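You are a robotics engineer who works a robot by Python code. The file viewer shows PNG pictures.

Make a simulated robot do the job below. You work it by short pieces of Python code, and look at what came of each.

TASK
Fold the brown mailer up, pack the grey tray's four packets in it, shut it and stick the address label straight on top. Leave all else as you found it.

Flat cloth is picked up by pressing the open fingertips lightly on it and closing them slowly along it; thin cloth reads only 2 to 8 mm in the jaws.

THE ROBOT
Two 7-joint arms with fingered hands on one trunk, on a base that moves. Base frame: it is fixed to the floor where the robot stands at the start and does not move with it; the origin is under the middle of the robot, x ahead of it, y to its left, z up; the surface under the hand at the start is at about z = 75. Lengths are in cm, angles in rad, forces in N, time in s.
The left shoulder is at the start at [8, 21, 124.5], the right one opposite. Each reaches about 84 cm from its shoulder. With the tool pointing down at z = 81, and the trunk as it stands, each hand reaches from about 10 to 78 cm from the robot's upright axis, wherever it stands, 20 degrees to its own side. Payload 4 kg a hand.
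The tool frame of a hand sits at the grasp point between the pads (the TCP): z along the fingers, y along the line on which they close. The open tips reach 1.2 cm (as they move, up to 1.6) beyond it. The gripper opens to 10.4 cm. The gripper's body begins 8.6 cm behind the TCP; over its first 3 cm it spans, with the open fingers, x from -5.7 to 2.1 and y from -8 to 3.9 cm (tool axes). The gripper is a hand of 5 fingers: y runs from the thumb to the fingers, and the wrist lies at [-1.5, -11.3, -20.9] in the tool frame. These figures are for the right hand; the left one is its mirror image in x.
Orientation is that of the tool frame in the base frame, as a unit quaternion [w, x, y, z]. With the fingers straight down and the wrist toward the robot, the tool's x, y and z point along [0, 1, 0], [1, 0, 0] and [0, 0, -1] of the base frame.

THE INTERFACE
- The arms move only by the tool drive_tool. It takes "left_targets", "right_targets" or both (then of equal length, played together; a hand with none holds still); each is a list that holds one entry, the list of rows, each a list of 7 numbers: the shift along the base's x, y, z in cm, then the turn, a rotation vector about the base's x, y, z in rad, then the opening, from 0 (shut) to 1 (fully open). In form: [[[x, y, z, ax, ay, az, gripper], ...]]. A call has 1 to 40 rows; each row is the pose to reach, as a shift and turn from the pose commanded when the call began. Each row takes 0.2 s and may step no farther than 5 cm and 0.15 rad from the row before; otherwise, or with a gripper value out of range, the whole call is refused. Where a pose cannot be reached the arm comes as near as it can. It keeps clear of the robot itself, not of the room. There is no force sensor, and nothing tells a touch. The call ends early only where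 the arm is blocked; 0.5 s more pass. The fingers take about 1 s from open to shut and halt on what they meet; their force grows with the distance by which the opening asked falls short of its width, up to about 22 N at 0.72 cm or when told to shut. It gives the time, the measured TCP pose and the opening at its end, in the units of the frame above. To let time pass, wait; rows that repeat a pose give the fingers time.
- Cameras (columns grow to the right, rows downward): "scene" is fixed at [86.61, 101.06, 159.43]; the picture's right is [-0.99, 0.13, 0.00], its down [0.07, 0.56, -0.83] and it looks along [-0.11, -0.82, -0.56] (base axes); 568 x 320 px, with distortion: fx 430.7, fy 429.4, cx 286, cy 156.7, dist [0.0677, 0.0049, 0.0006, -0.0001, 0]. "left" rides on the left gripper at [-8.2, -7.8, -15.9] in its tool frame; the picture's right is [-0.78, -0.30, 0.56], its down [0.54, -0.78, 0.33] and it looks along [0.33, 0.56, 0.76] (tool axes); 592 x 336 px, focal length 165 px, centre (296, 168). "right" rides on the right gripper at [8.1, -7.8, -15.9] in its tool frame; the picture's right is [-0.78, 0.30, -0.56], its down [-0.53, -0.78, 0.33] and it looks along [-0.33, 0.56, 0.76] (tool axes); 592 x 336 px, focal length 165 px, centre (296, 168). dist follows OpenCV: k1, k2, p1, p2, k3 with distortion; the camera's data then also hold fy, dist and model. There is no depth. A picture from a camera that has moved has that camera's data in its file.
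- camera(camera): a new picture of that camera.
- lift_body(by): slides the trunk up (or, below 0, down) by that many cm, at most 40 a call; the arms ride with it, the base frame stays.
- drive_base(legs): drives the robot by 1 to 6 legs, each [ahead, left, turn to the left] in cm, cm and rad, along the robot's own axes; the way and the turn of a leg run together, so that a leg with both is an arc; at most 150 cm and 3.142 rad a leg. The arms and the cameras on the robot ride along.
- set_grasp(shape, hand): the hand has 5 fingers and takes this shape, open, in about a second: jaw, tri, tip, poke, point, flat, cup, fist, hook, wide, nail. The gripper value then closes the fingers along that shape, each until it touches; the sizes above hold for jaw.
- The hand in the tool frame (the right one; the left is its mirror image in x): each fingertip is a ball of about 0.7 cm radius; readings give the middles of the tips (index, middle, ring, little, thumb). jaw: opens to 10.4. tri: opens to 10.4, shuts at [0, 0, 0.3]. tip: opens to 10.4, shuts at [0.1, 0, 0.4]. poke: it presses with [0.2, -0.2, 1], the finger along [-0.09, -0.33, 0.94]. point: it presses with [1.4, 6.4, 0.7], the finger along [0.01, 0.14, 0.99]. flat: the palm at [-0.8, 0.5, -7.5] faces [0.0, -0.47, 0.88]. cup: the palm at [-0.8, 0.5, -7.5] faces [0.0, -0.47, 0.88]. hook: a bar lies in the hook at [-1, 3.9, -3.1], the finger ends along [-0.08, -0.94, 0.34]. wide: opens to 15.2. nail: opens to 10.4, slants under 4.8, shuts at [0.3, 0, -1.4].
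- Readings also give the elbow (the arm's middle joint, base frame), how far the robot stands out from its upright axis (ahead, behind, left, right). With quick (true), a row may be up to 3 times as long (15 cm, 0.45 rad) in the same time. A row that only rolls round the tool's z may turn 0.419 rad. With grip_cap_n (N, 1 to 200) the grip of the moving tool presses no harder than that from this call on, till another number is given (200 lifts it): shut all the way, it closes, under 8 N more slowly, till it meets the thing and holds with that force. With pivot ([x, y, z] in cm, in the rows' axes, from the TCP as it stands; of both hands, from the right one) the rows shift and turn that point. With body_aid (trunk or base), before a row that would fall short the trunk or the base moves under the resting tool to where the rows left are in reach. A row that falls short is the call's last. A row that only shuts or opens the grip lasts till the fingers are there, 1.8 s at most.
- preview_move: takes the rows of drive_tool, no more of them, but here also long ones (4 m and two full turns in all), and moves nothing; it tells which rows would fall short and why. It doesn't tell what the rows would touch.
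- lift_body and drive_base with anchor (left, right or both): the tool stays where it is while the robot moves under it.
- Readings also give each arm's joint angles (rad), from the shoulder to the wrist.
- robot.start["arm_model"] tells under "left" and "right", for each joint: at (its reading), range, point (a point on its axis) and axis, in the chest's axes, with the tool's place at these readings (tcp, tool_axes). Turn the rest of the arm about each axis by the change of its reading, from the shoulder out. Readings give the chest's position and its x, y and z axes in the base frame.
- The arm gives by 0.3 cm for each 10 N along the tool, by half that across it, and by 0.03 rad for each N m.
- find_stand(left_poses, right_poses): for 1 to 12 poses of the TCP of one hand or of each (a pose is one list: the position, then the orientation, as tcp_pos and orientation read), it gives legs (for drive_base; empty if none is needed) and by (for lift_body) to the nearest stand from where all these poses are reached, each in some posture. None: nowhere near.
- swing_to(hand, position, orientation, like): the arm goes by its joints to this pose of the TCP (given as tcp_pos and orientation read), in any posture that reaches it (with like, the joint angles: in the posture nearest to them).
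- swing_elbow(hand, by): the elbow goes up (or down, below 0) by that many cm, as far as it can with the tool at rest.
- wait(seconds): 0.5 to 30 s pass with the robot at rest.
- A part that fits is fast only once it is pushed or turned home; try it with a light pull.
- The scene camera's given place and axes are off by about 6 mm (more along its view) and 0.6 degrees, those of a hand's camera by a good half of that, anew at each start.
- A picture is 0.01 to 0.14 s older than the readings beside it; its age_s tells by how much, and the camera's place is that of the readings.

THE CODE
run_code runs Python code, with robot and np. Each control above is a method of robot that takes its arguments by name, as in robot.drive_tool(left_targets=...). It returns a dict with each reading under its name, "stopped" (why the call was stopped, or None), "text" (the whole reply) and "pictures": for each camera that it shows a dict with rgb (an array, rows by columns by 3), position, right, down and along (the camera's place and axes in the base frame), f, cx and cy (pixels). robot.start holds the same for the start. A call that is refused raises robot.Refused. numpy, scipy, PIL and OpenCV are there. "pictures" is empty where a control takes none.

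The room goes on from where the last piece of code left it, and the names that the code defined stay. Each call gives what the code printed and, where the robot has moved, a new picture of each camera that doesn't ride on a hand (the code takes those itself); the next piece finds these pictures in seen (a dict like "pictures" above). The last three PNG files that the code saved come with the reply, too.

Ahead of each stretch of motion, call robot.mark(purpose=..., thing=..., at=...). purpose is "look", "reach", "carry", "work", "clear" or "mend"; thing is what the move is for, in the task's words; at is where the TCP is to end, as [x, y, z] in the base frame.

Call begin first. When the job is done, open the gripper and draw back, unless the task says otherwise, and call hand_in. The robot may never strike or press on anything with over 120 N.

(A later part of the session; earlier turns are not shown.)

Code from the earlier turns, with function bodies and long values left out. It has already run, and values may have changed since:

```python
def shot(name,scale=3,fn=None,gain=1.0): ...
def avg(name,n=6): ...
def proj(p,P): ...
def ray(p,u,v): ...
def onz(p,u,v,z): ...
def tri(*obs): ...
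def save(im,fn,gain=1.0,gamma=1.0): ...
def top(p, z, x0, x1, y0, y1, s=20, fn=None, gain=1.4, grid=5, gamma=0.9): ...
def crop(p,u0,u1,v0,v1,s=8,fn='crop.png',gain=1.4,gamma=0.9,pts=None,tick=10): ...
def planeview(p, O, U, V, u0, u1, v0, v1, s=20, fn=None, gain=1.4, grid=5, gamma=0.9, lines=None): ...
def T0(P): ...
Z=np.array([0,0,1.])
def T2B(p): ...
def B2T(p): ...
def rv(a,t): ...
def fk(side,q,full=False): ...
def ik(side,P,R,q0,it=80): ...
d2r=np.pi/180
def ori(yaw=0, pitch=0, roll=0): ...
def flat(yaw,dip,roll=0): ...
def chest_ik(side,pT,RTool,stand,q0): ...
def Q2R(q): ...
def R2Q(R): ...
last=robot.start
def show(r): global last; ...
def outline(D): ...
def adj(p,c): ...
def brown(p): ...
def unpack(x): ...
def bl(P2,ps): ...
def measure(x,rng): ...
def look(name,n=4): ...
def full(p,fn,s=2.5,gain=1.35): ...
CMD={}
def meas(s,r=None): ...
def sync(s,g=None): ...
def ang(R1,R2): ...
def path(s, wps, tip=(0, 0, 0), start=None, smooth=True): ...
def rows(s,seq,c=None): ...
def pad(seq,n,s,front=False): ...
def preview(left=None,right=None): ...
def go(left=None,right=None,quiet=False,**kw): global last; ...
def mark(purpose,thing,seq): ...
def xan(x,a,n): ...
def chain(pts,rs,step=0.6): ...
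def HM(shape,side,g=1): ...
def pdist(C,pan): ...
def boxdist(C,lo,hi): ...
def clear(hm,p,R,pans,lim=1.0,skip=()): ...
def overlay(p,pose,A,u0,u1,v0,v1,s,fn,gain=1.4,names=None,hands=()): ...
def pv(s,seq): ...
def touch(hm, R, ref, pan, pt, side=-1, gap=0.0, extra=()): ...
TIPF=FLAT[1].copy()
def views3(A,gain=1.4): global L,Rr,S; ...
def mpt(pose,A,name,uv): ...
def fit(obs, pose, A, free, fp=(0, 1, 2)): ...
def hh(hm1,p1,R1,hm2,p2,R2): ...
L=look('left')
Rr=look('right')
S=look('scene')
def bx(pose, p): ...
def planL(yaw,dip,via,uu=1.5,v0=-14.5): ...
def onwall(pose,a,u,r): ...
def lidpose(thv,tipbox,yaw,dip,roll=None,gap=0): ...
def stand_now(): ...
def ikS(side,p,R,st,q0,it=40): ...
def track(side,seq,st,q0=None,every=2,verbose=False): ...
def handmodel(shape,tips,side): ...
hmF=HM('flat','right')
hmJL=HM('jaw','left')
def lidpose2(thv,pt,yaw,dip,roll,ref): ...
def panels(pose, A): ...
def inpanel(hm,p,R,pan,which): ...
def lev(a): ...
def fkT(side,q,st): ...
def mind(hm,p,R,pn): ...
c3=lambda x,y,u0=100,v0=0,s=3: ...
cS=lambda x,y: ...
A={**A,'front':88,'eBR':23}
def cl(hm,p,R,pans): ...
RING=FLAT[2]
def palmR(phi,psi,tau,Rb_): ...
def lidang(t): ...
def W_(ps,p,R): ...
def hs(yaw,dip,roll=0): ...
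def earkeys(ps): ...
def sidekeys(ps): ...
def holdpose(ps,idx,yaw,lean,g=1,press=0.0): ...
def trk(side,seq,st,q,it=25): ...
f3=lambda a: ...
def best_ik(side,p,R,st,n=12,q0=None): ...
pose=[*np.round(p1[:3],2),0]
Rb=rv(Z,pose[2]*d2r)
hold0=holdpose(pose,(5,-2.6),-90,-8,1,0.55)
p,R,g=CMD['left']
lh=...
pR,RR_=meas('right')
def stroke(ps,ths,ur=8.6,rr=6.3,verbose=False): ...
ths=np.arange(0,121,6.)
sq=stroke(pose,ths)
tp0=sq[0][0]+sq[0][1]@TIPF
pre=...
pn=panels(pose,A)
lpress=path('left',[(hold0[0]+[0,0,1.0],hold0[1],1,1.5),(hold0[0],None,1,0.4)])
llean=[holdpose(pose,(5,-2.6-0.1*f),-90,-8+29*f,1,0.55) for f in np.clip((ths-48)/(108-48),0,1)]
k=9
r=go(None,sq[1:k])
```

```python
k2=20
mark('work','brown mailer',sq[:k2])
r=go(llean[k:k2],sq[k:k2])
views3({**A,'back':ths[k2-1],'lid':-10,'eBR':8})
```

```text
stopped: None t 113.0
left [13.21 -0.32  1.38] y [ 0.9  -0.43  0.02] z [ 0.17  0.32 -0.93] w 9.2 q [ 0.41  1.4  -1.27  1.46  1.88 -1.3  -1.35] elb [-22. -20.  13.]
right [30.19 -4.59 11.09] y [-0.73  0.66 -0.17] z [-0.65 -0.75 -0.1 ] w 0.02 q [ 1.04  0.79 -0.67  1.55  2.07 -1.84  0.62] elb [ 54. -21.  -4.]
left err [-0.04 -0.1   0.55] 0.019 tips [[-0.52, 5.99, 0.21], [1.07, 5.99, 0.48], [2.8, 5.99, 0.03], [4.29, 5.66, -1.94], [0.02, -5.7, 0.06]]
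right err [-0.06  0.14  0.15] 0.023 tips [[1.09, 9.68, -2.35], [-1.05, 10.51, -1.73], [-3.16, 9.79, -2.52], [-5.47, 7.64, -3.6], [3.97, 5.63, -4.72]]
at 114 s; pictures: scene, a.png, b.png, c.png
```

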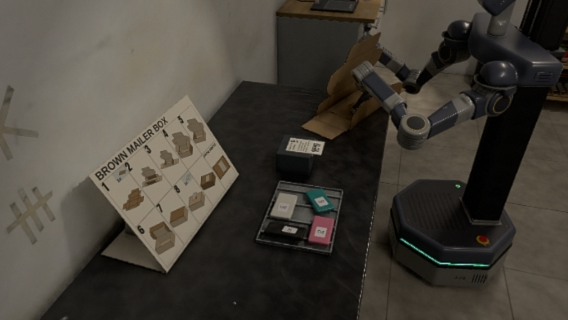

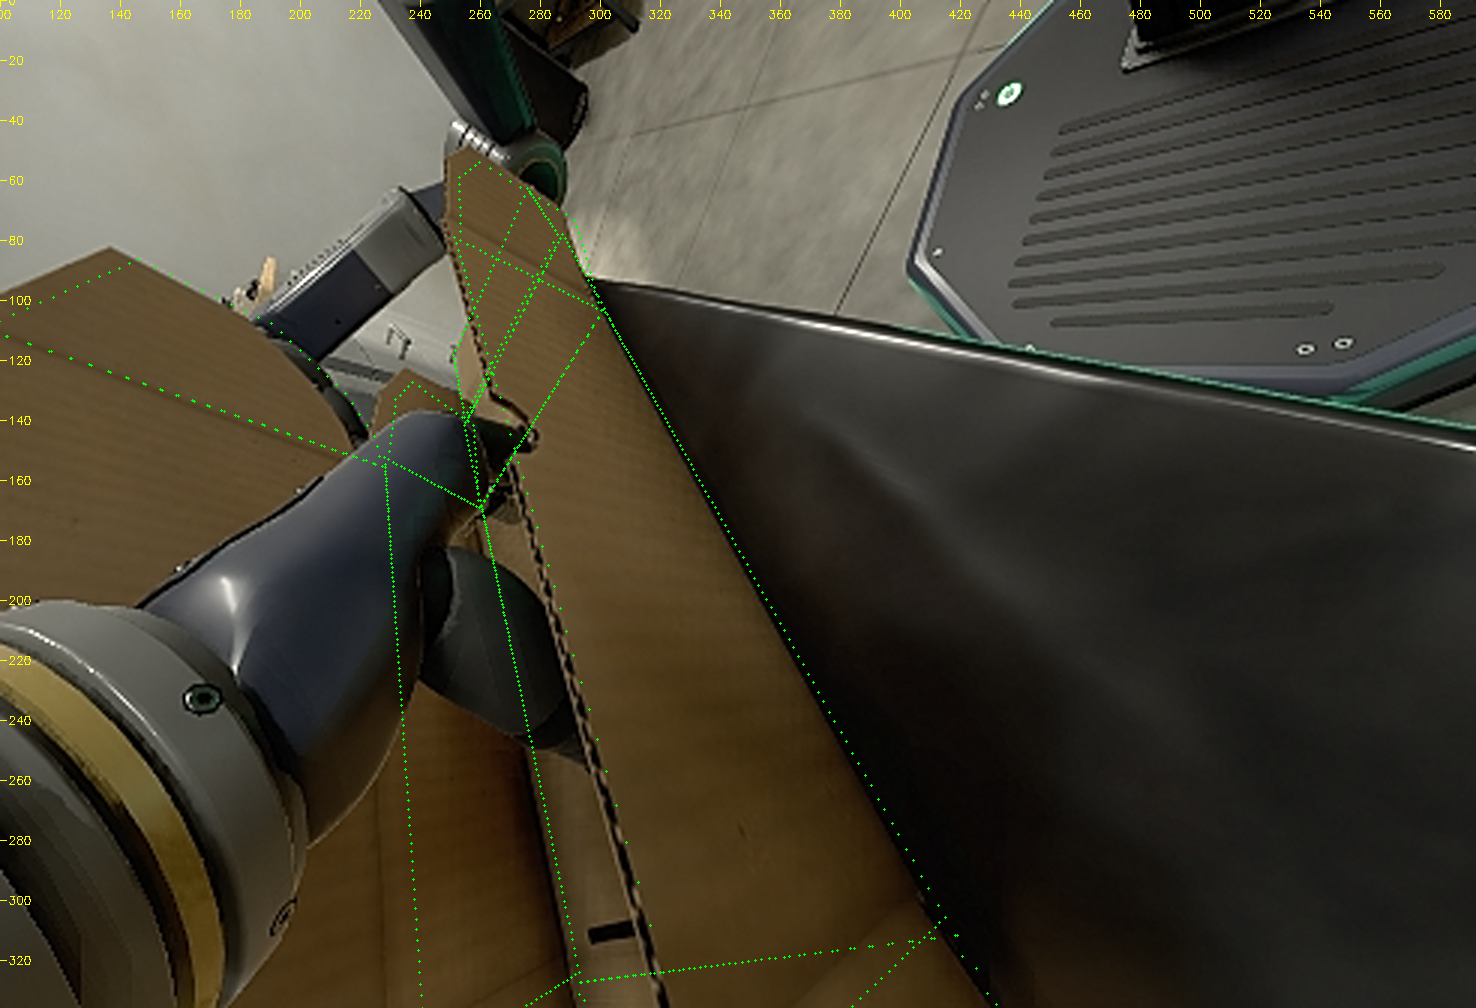

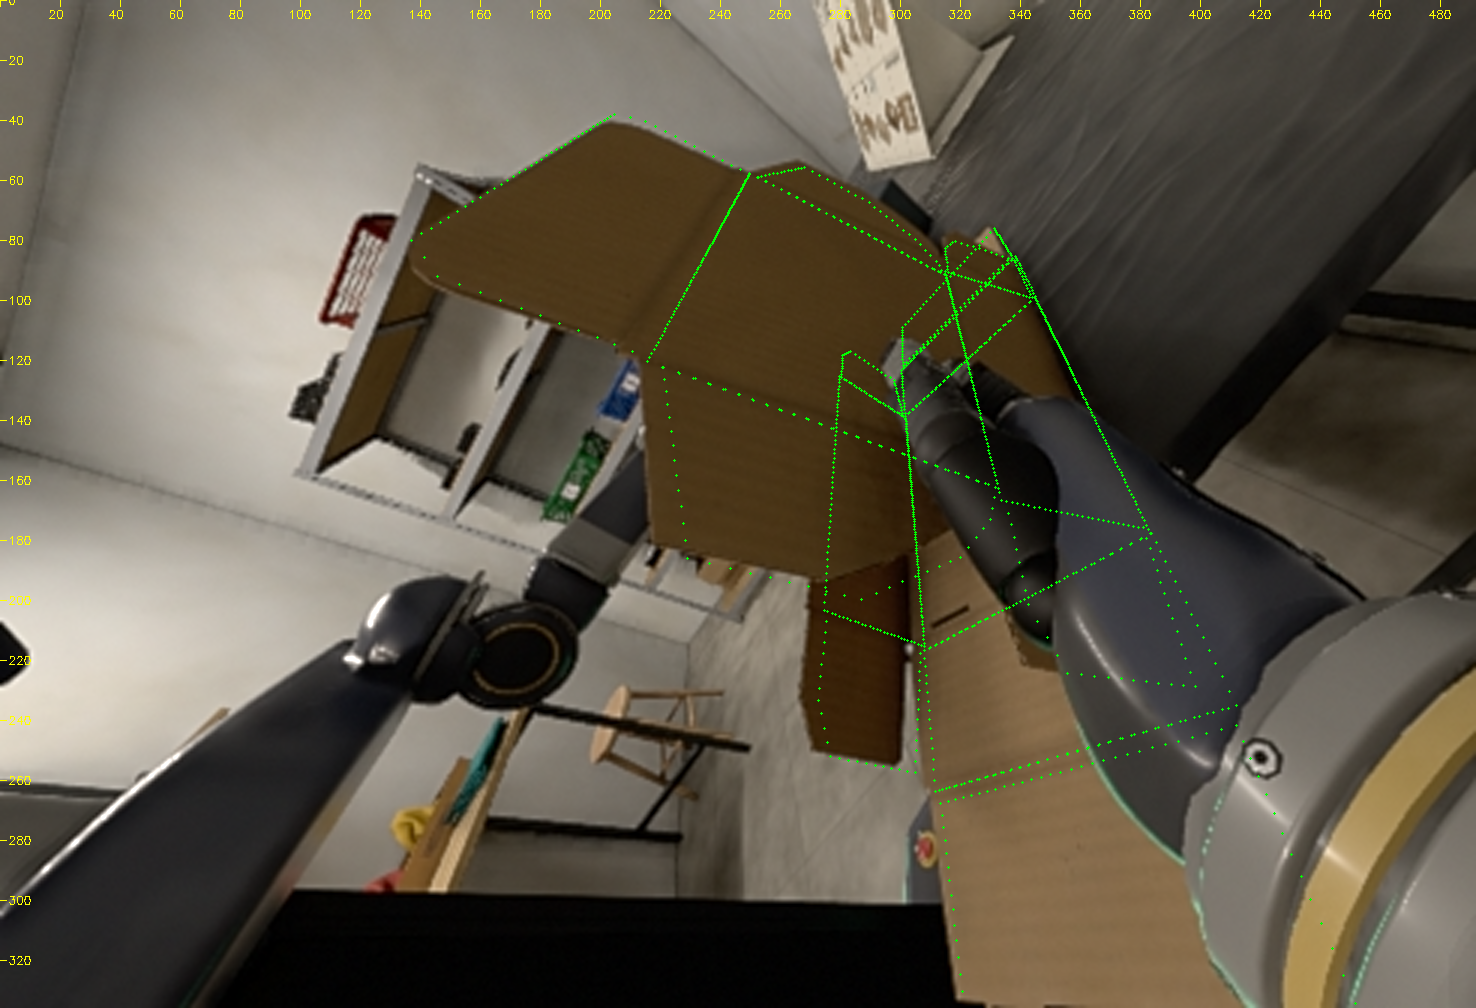

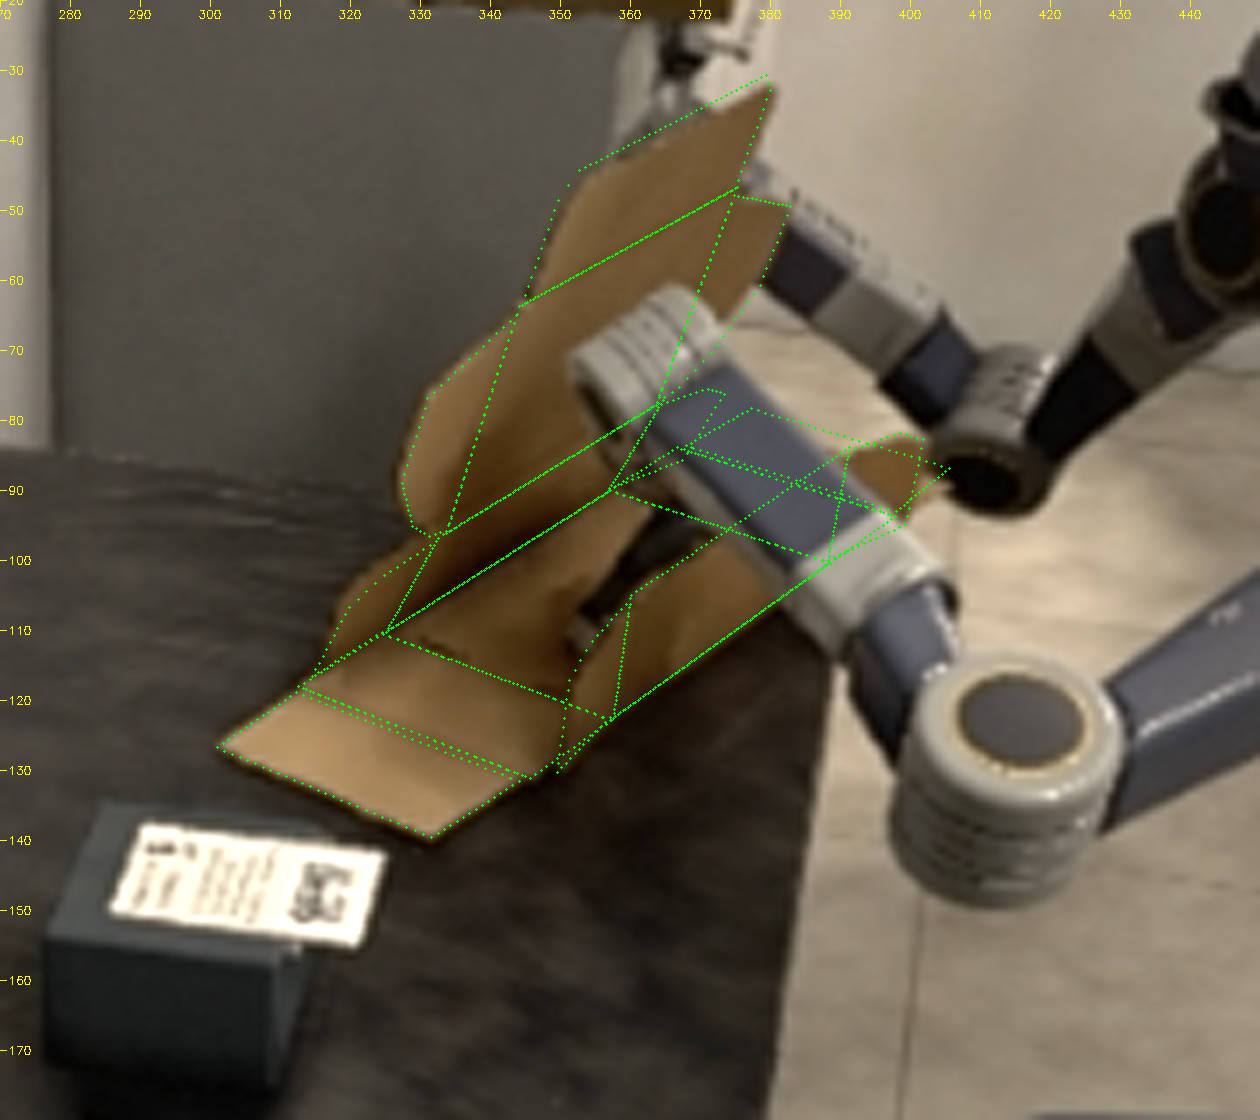

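```python
sq2=stroke(pose,[120,126,132,137,141,144])
mark('work','brown mailer',sq2)
r=go(None,sq2)
views3({**A,'back':138,'lid':-30,'eBR':0})
```

```text
stopped: None t 115.2
left [13.44 -0.43  1.48] y [ 0.9  -0.43  0.02] z [ 0.18  0.32 -0.93] w 9.2 q [ 0.41  1.4  -1.27  1.46  1.88 -1.3  -1.35] elb [-22. -20.  12.]
right [28.67 -7.83  8.79] y [-0.69  0.71 -0.12] z [-0.64 -0.69 -0.34] w 0.02 q [ 1.15  0.77 -0.77  1.77  1.95 -1.79  0.54] elb [ 55. -23.  -4.]
left err [ 0.19 -0.21  0.65] 0.025 tips [[-0.62, 5.24, 0.39], [1.07, 5.99, 0.48], [2.8, 5.99, 0.03], [4.29, 5.66, -1.94], [-0.05, -5.54, 0.24]]
right err [0.18 0.15 0.25] 0.033 tips [[1.09, 9.68, -2.35], [-1.1, 10.57, -1.91], [-3.31, 9.76, -2.37], [-5.44, 7.52, -3.5], [3.97, 5.63, -4.72]]
at 116 s; pictures: scene, a.png, b.png, c.png
```

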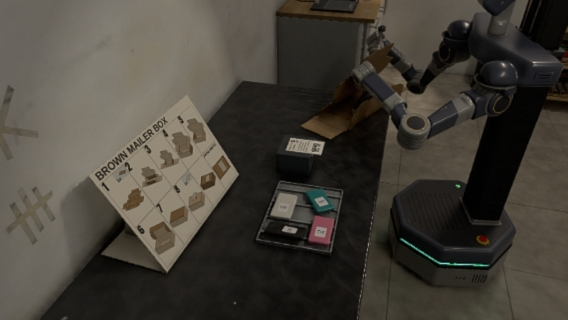

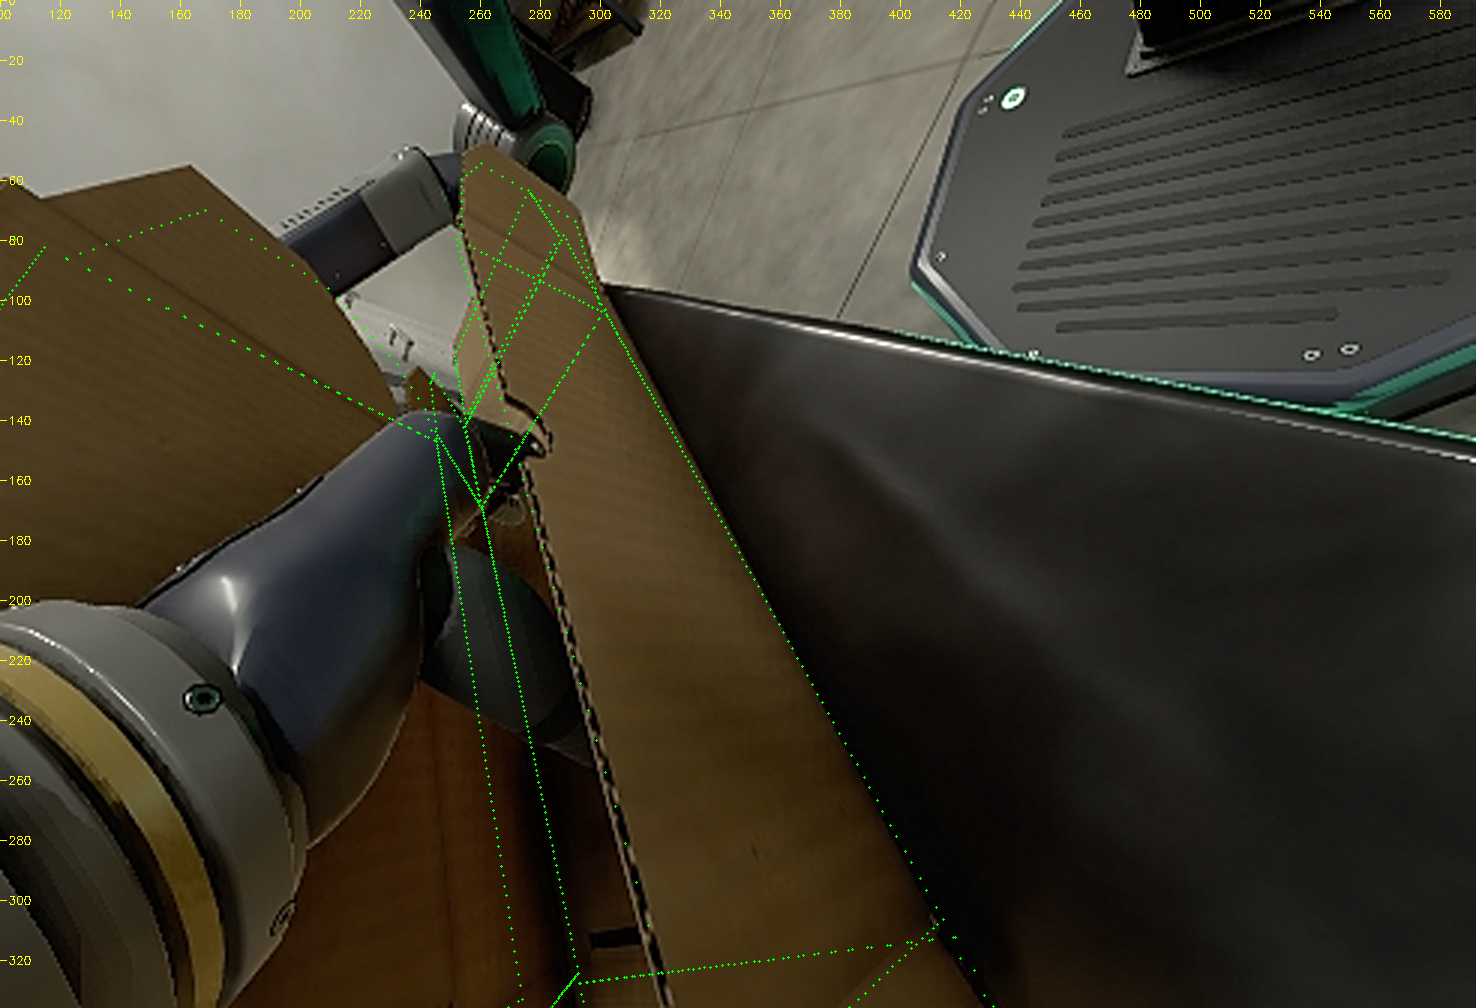

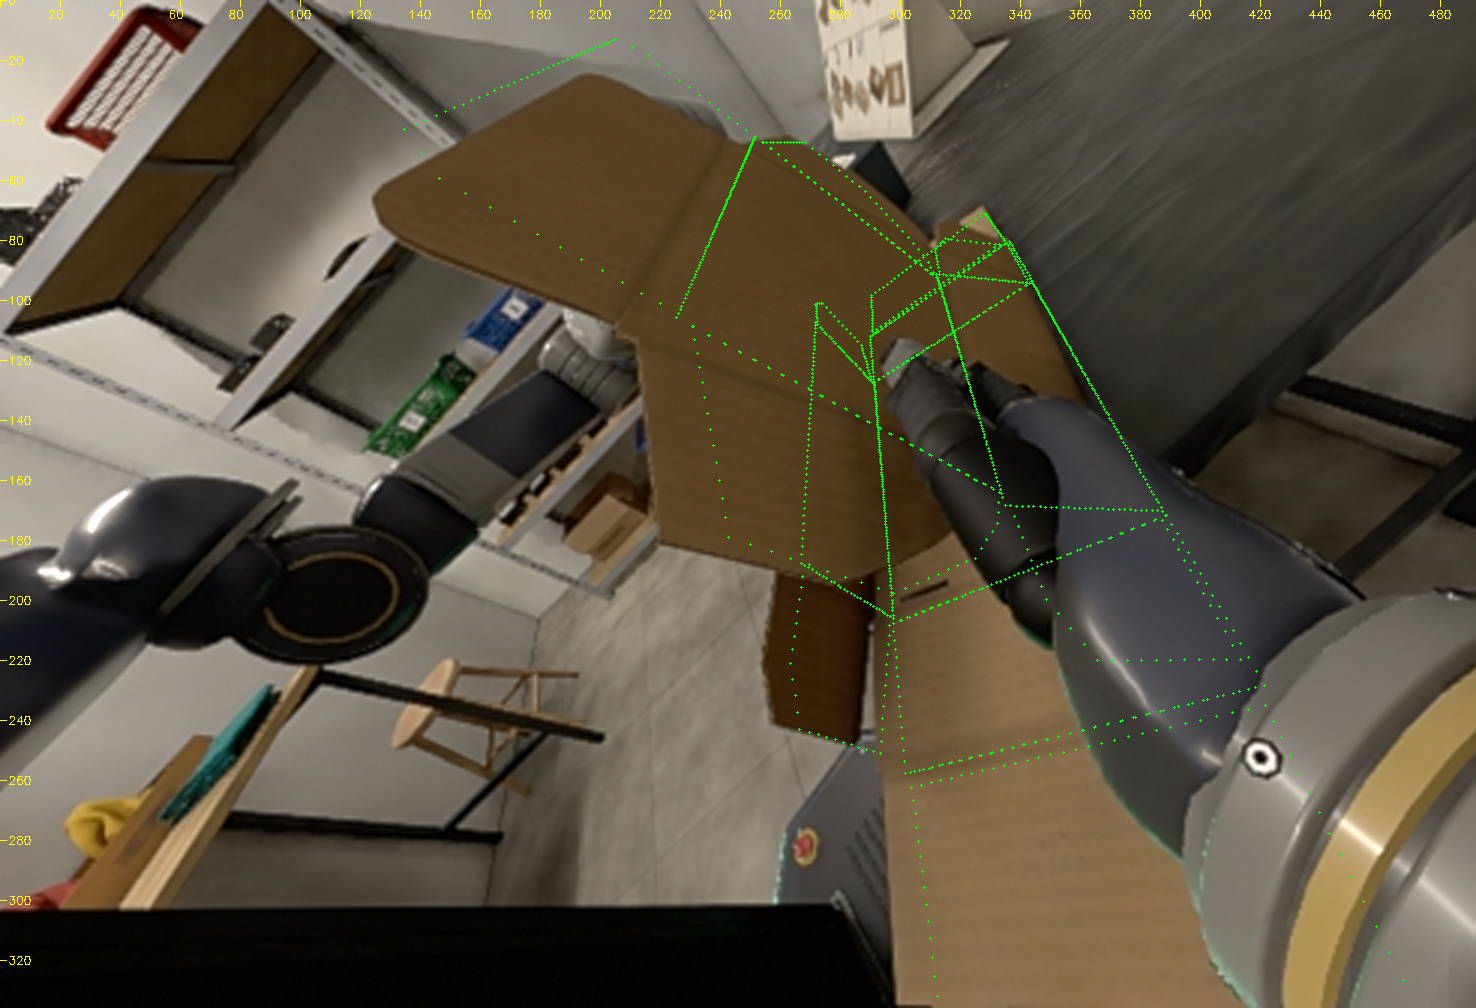

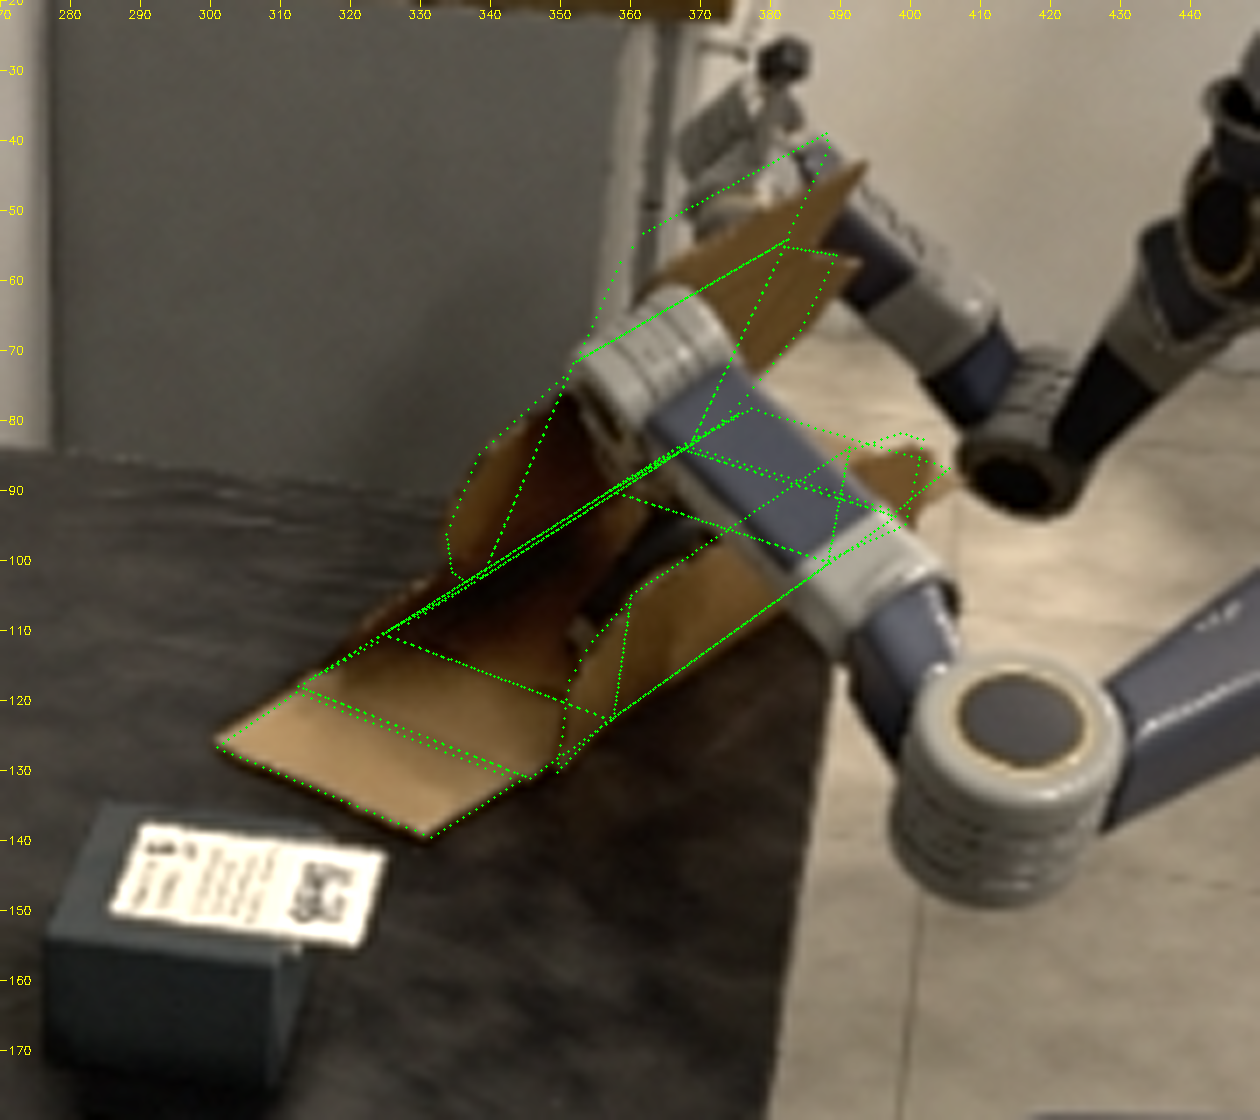

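```python
obs=[(L,'dR',(18,27.2),c3(190,166)),(L,'dR',(11.05,29.8),c3(45,197)),(L,'eFR',(19.1,-8),c3(578,212)),
(Rr,'dR',(18,27.2),c3(660,541,0)),(Rr,'dR',(11.05,29.8),c3(635,340,0)),(Rr,'base',(11.47,-4.05),c3(925,590,0)),(Rr,'eFR',(19.1,-8),c3(858,742,0)),(Rr,'lid',(-11.05,30.3),c3(727,137,0)),
(S,'iL',(-28.28,7.1),cS(213,740)),(S,'iL',(-28.28,-7.1),cS(430,836)),(S,'iR',(28.28,-7.1),cS(965,482)),(S,'dR',(18,27.2),cS(862,262))]
p1,A1=fit(obs,pose,{**A,'back':135,'lid':-20,'eBR':0},['back','lid','dR','eFR','front'],fp=(0,1,2))
overlay(L,p1,A1,100,400,0,336,4,'a.png');overlay(Rr,p1,A1,100,450,0,336,4,'b.png');overlay(S,p1,A1,290,420,20,150,9,'c.png',2.2)
```

```text
pose [ 14.3    0.61 -27.4    0.  ] {'back': np.float64(122.8), 'lid': np.float64(-5.4), 'dR': np.float64(5.2), 'eFR': np.float64(-6.2), 'front': np.float64(145.1)} res [ 0.1 -0.7 -4.1 -1.1 -0.4 -1.2  3.2  0.5  2.8  1.6 -0.8  1.4  1.2  0.2
  3.3  1.9  0.4  1.1 -0.9  0.8  1.7 -0.1  0.1 -0.8]
at 116 s; pictures: a.png, b.png, c.png
```

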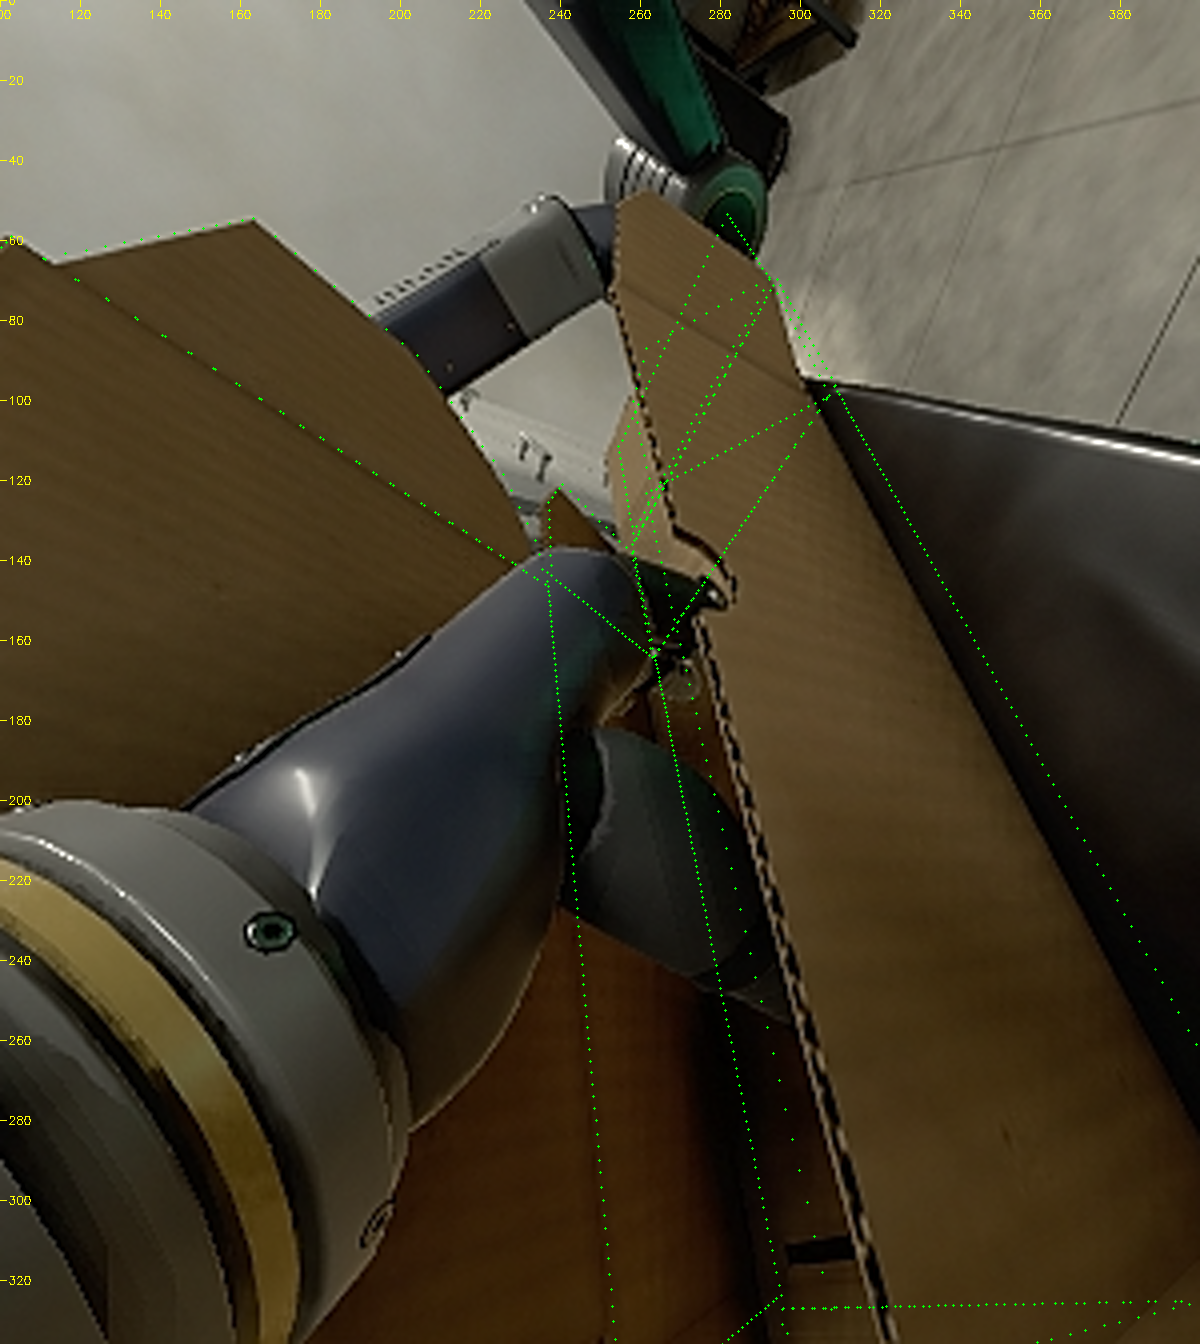

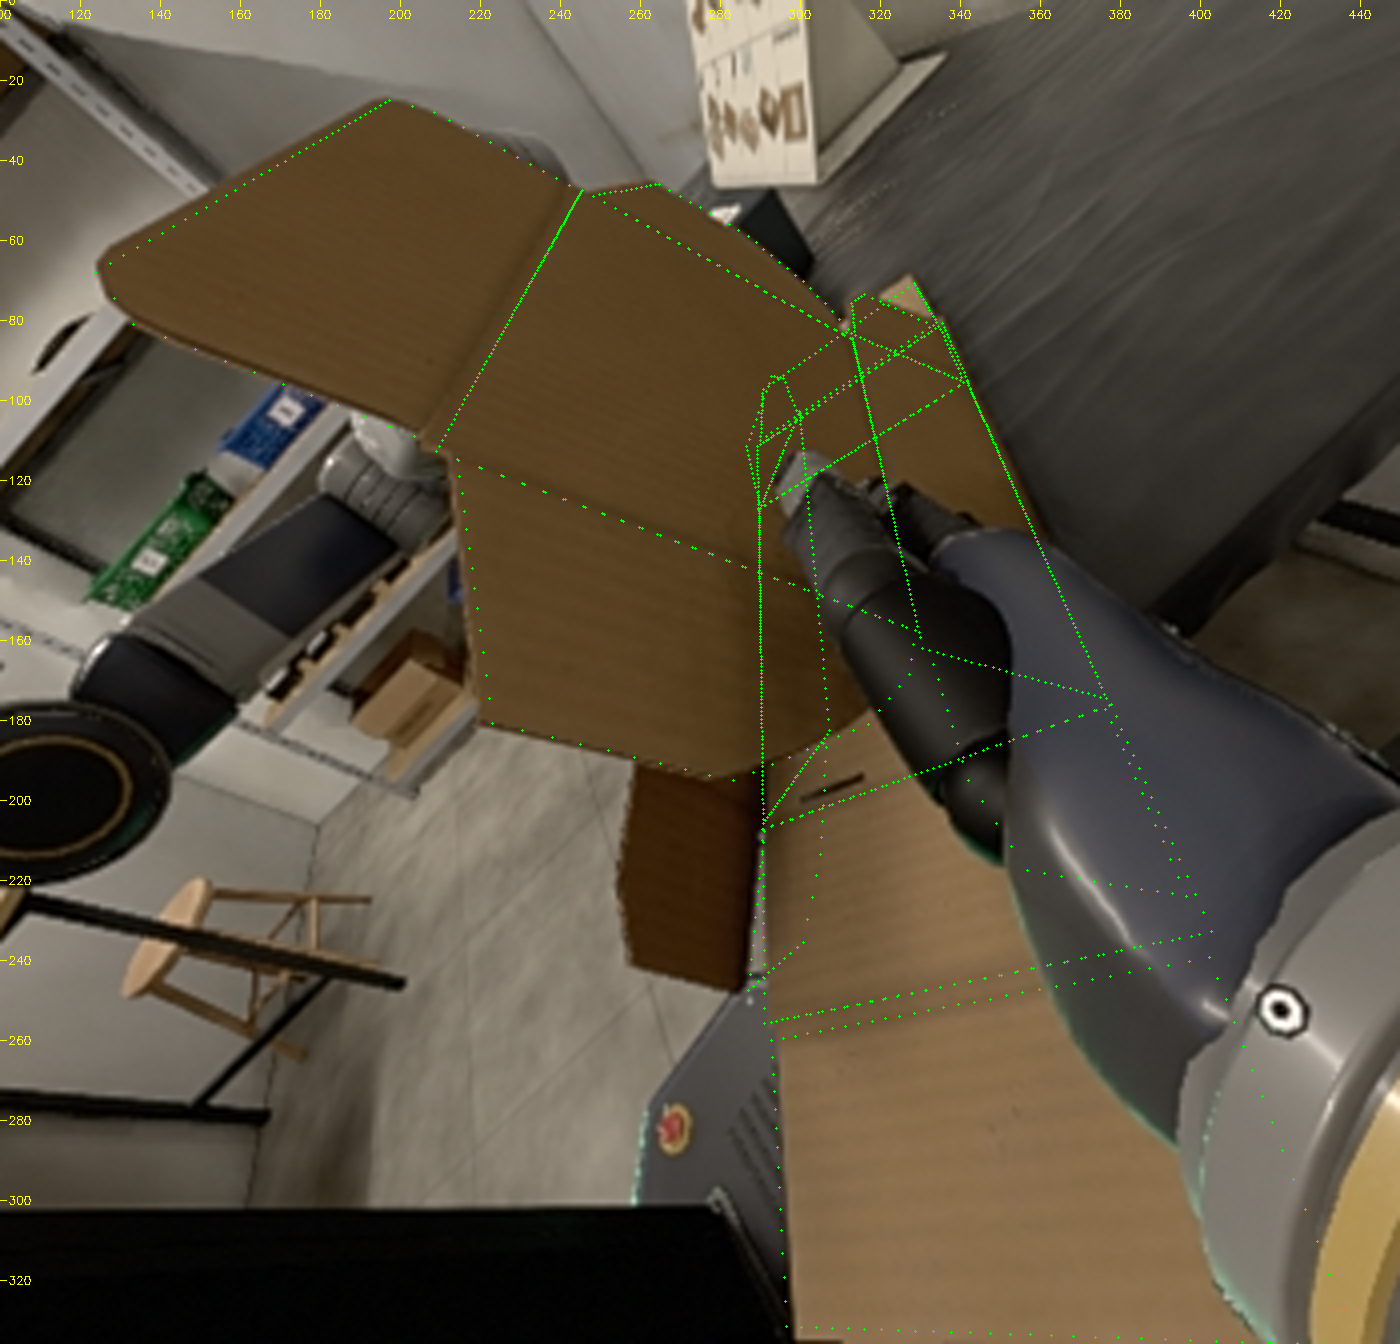

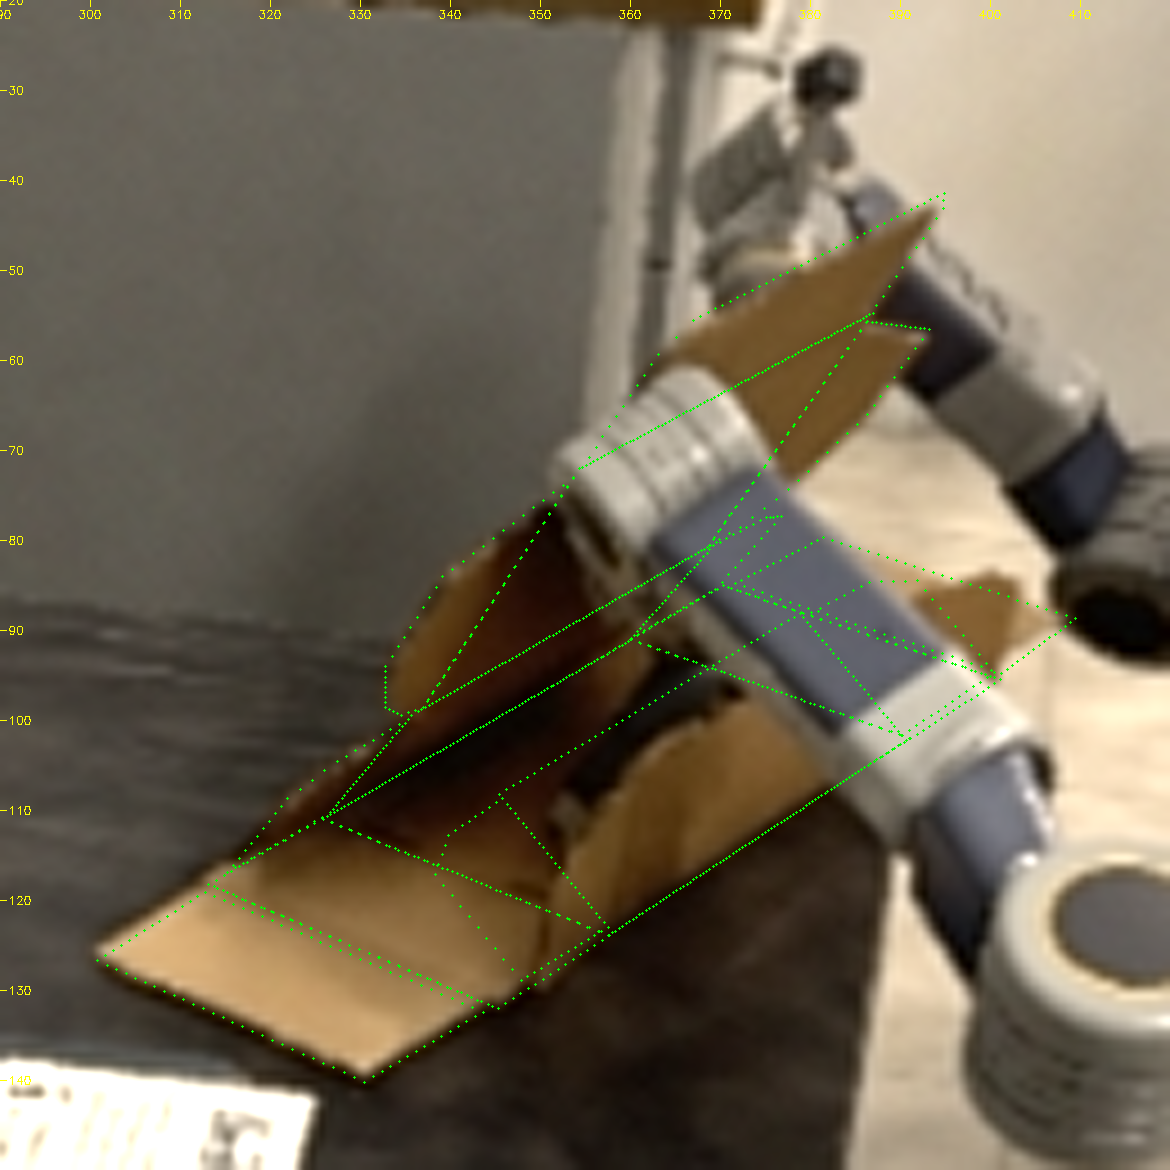

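```python
obs2=obs+[(L,'front',(11.8,-7.7),c3(603,290)),(L,'eFR',(19.1,-13.7),c3(487,143))]
p1,A1=fit(obs2,pose,{**A,'back':128,'lid':-10,'eBR':0,'front':88},['back','lid','dR','eFR'],fp=(0,1,2))
overlay(L,p1,A1,180,340,100,336,5,'a.png',3.0);overlay(S,p1,A1,290,420,20,150,9,'c.png',2.6)
pR,RR_=meas('right');print(clear(hmF,pR,RR_,panels(p1,A1),1.5));pL,RL_=meas('left');print(clear(hmJL,pL,RL_,panels(p1,A1),1.5))
```

```text
pose [ 14.54   0.63 -27.26   0.  ] {'back': np.float64(120.8), 'lid': np.float64(-2.6), 'dR': np.float64(5.5), 'eFR': np.float64(-4.1)} res [ 0.1  0.2 -3.4 -0.5  2.5 -1.3  3.8  1.5  2.9  1.6  0.   2.2  2.4  2.8
  3.4  1.7  0.6  0.8 -0.6  0.5  1.5 -0.4 -0.  -1.2  7.3  1.2  0.8  1.2]
['back-ring -0.3', 'lid-middle -0.1', 'eBR-little -0.0']
['base-index 0.3', 'front-thumb 1.1', 'back-little 1.3', 'lid-wrist -0.4', 'tuck-wrist -0.9', 'dL-wrist -0.1', 'table-index 0.5']
at 116 s; pictures: a.png, c.png
```

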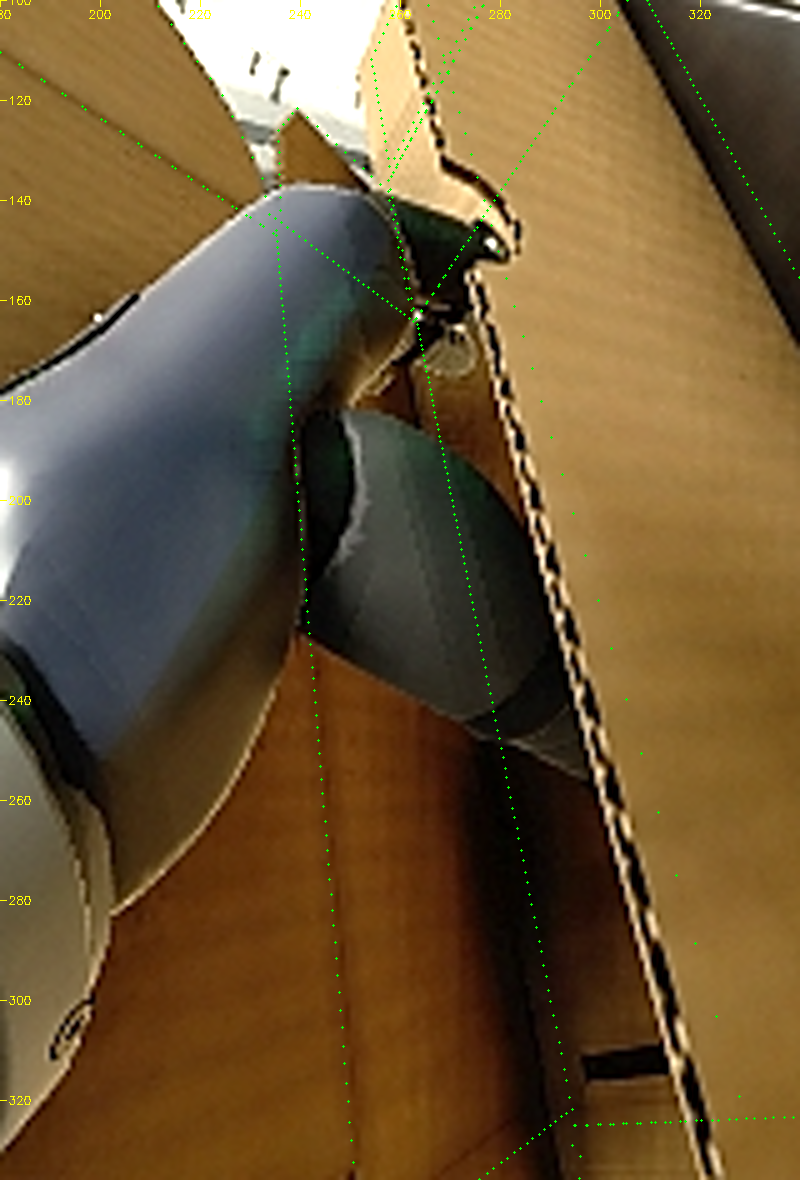

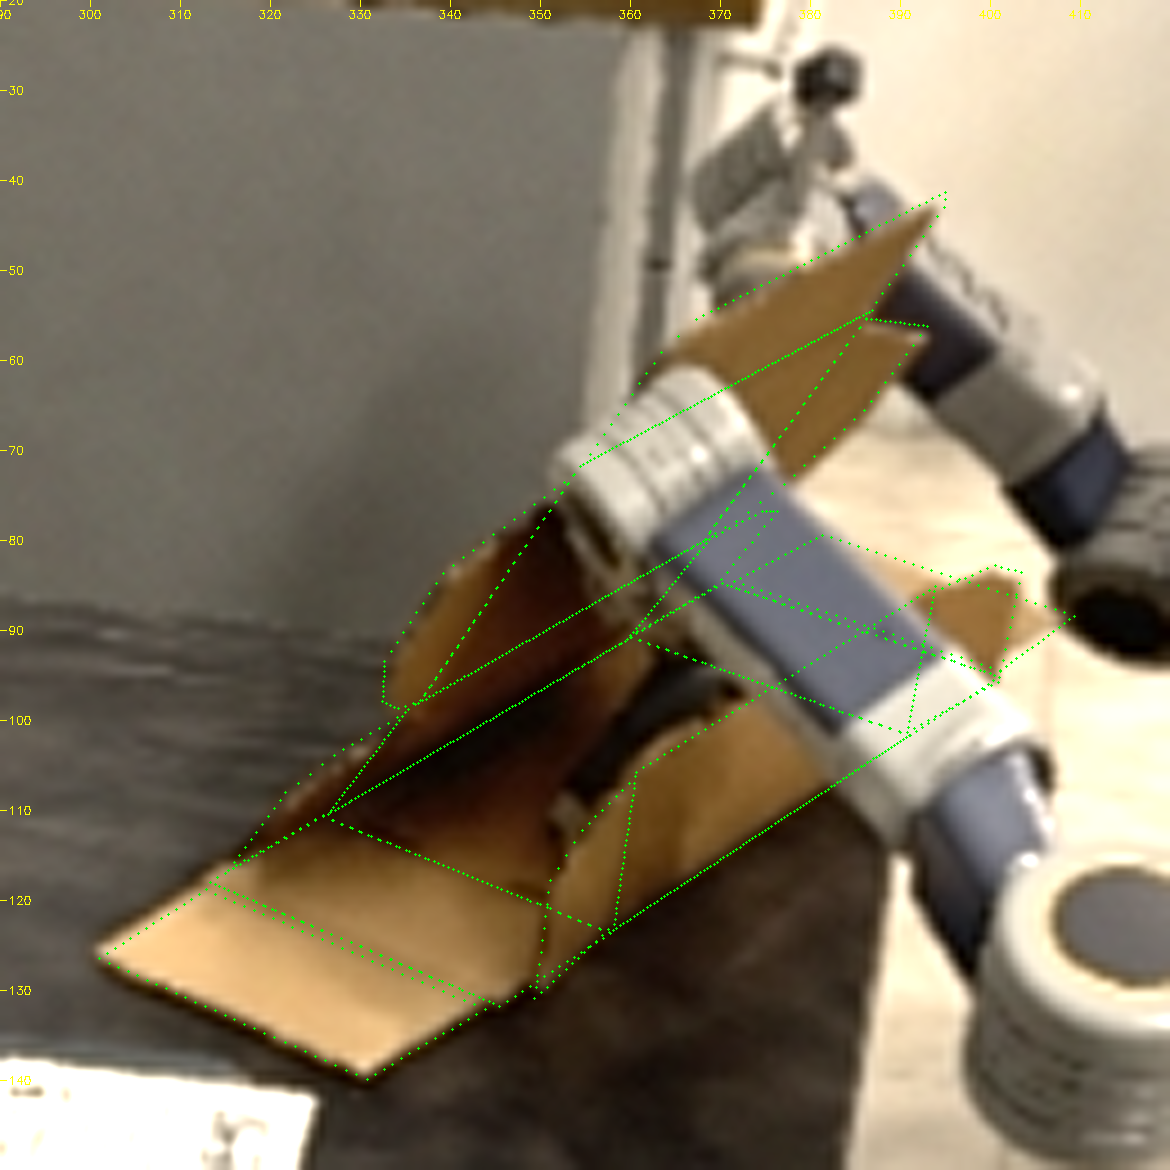

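```python
pose_old=list(pose);pose=[14.6,0.8,-27.2,0];Rb=rv(Z,pose[2]*d2r)
def bw(t,phi,psi=106,tau=14,ur=8.6,rr=6.4,lid=-20,ps=None):
    ps=ps or pose;R=palmR(phi,psi,tau,rv(Z,ps[2]*d2r));pn=panels(ps,{**A,'back':t,'lid':lid,'eBR':0})
    p=touch(hmF,R,RING,pn['back'],(ur,7.7+rr),extra=(pn['lid'],));return [p,R,1.0],pn
pR,RR_=meas('right');print('ring now (box)',(Rb.T@(pR+RR_@RING-[pose[0],pose[1],0])).round(2), (CMD['right'][0]+CMD['right'][1]@RING).round(2))
ks=[]
for t,phi,lid in((130,111,-12),(135,115,-17),(140,119,-22),(144,122,-26)):
    kk,pn=bw(t,phi,lid=lid,ur=8.9);ks.append(kk);print(t,(kk[0]+kk[1]@RING).round(2),clear(hmF,kk[0],kk[1],pn,1.2))
h2=holdpose(pose_old,(5,-2.7),-90,26,1,1.05)
l2=path('left',[(h2[0],h2[1],1,0.5,2)])
print(clear(hmJL,h2[0],h2[1],pn,1.5),pv('left',l2),pv('right',ks),hh(hmJL,h2[0],h2[1],hmF,*ks[-1][:2]))
```

```text
ring now (box) [8.69 4.94 5.38] [24.27  0.91  4.86]
130 [24.44  0.48  5.43] ['back-ring 0.0', 'lid-middle 0.1', 'eBR-little 0.1']
135 [24.23  0.07  5.11] ['back-ring 0.0', 'lid-middle 0.1', 'eBR-little 0.0']
140 [24.04 -0.3   4.76] ['back-little 0.0', 'lid-index 0.0', 'eBR-little 0.0']
144 [23.94 -0.49  4.59] ['back-little 0.2', 'lid-index 0.0', 'eBR-little 0.2']
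['base-index -0.6', 'front-thumb -0.1', 'back-little -0.7', 'lid-palm -1.4', 'tuck-wrist -1.7', 'dL-wrist -0.8', 'table-index -0.7'] every row is in reach every row is in reach little/middle 1.5
at 118 s; pictures: scene
```

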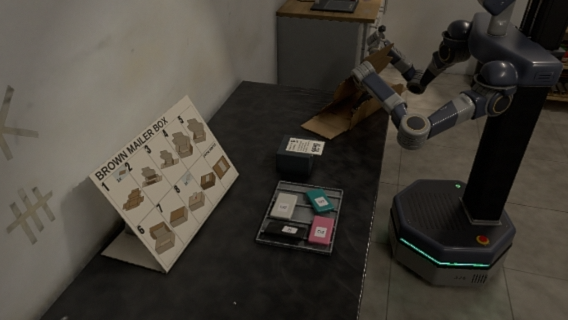

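```python
h2=holdpose(pose_old,(5,-2.7),-90,34,1,1.05)
l2=path('left',[(h2[0],h2[1],1,0.5,3)])
ks=[]
for t,phi,lid in((134,110,-10),(138,113,-12),(142,116,-14),(146,118,-16),(149,120,-18)):
    kk,pn=bw(t,phi,lid=lid,ur=8.9);ks.append(kk);print(t,(kk[0]+kk[1]@RING).round(2),clear(hmF,kk[0],kk[1],pn,1.2))
pn=panels(pose,{**A,'back':142,'lid':-20,'eBR':0})
print(clear(hmJL,h2[0],h2[1],pn,1.5),pv('left',l2),pv('right',ks),len(l2))
mark('work','brown mailer',ks)
r=go(l2,[list(CMD['right'])]*2+ks)
views3({**A,'back':140,'lid':-18,'eBR':0})
```

```text
134 [24.3   0.21  5.24] ['back-little 0.0', 'lid-middle 0.4', 'eBR-little 0.0']
138 [24.15 -0.09  4.98] ['back-little 0.0', 'lid-middle 0.5', 'eBR-little 0.0']
142 [24.   -0.37  4.71] ['back-little 0.0', 'lid-middle 0.5', 'eBR-little 0.0']
146 [23.87 -0.63  4.43] ['back-little 0.0', 'lid-middle 0.6', 'eBR-little 0.0']
149 [23.78 -0.81  4.2 ] ['back-little 0.0', 'lid-middle 0.6', 'eBR-little 0.0']
['base-index -0.6', 'front-thumb -1.2', 'back-little -0.2', 'lid-little -0.5', 'tuck-wrist 0.1', 'dL-wrist 0.9', 'table-index -0.7'] every row is in reach every row is in reach 3
stopped: None t 121.8
left [13.27 -0.67  1.44] y [ 0.9  -0.44  0.03] z [ 0.27  0.51 -0.82] w 9.22 q [ 0.54  1.28 -1.27  1.65  1.77 -1.14 -1.45] elb [-24. -23.   9.]
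right [ 27.65 -10.01   7.03] y [-0.65  0.75 -0.08] z [-0.6  -0.58 -0.56] w 0.02 q [ 1.21  0.75 -0.8   1.98  1.81 -1.76  0.52] elb [ 55. -25.  -4.]
left err [ 0.07 -0.33  1.03] 0.036 tips [[-0.51, 5.26, 0.37], [1.07, 5.99, 0.48], [2.8, 5.99, 0.03], [4.2, 5.53, -1.91], [0.02, -5.53, 0.2]]
right err [0.28 0.36 0.35] 0.045 tips [[1.09, 9.68, -2.35], [-0.98, 10.85, -2.13], [-3.4, 9.98, -2.61], [-5.39, 7.71, -3.86], [3.97, 5.63, -4.72]]
at 122 s; pictures: scene, a.png, b.png, c.png
```

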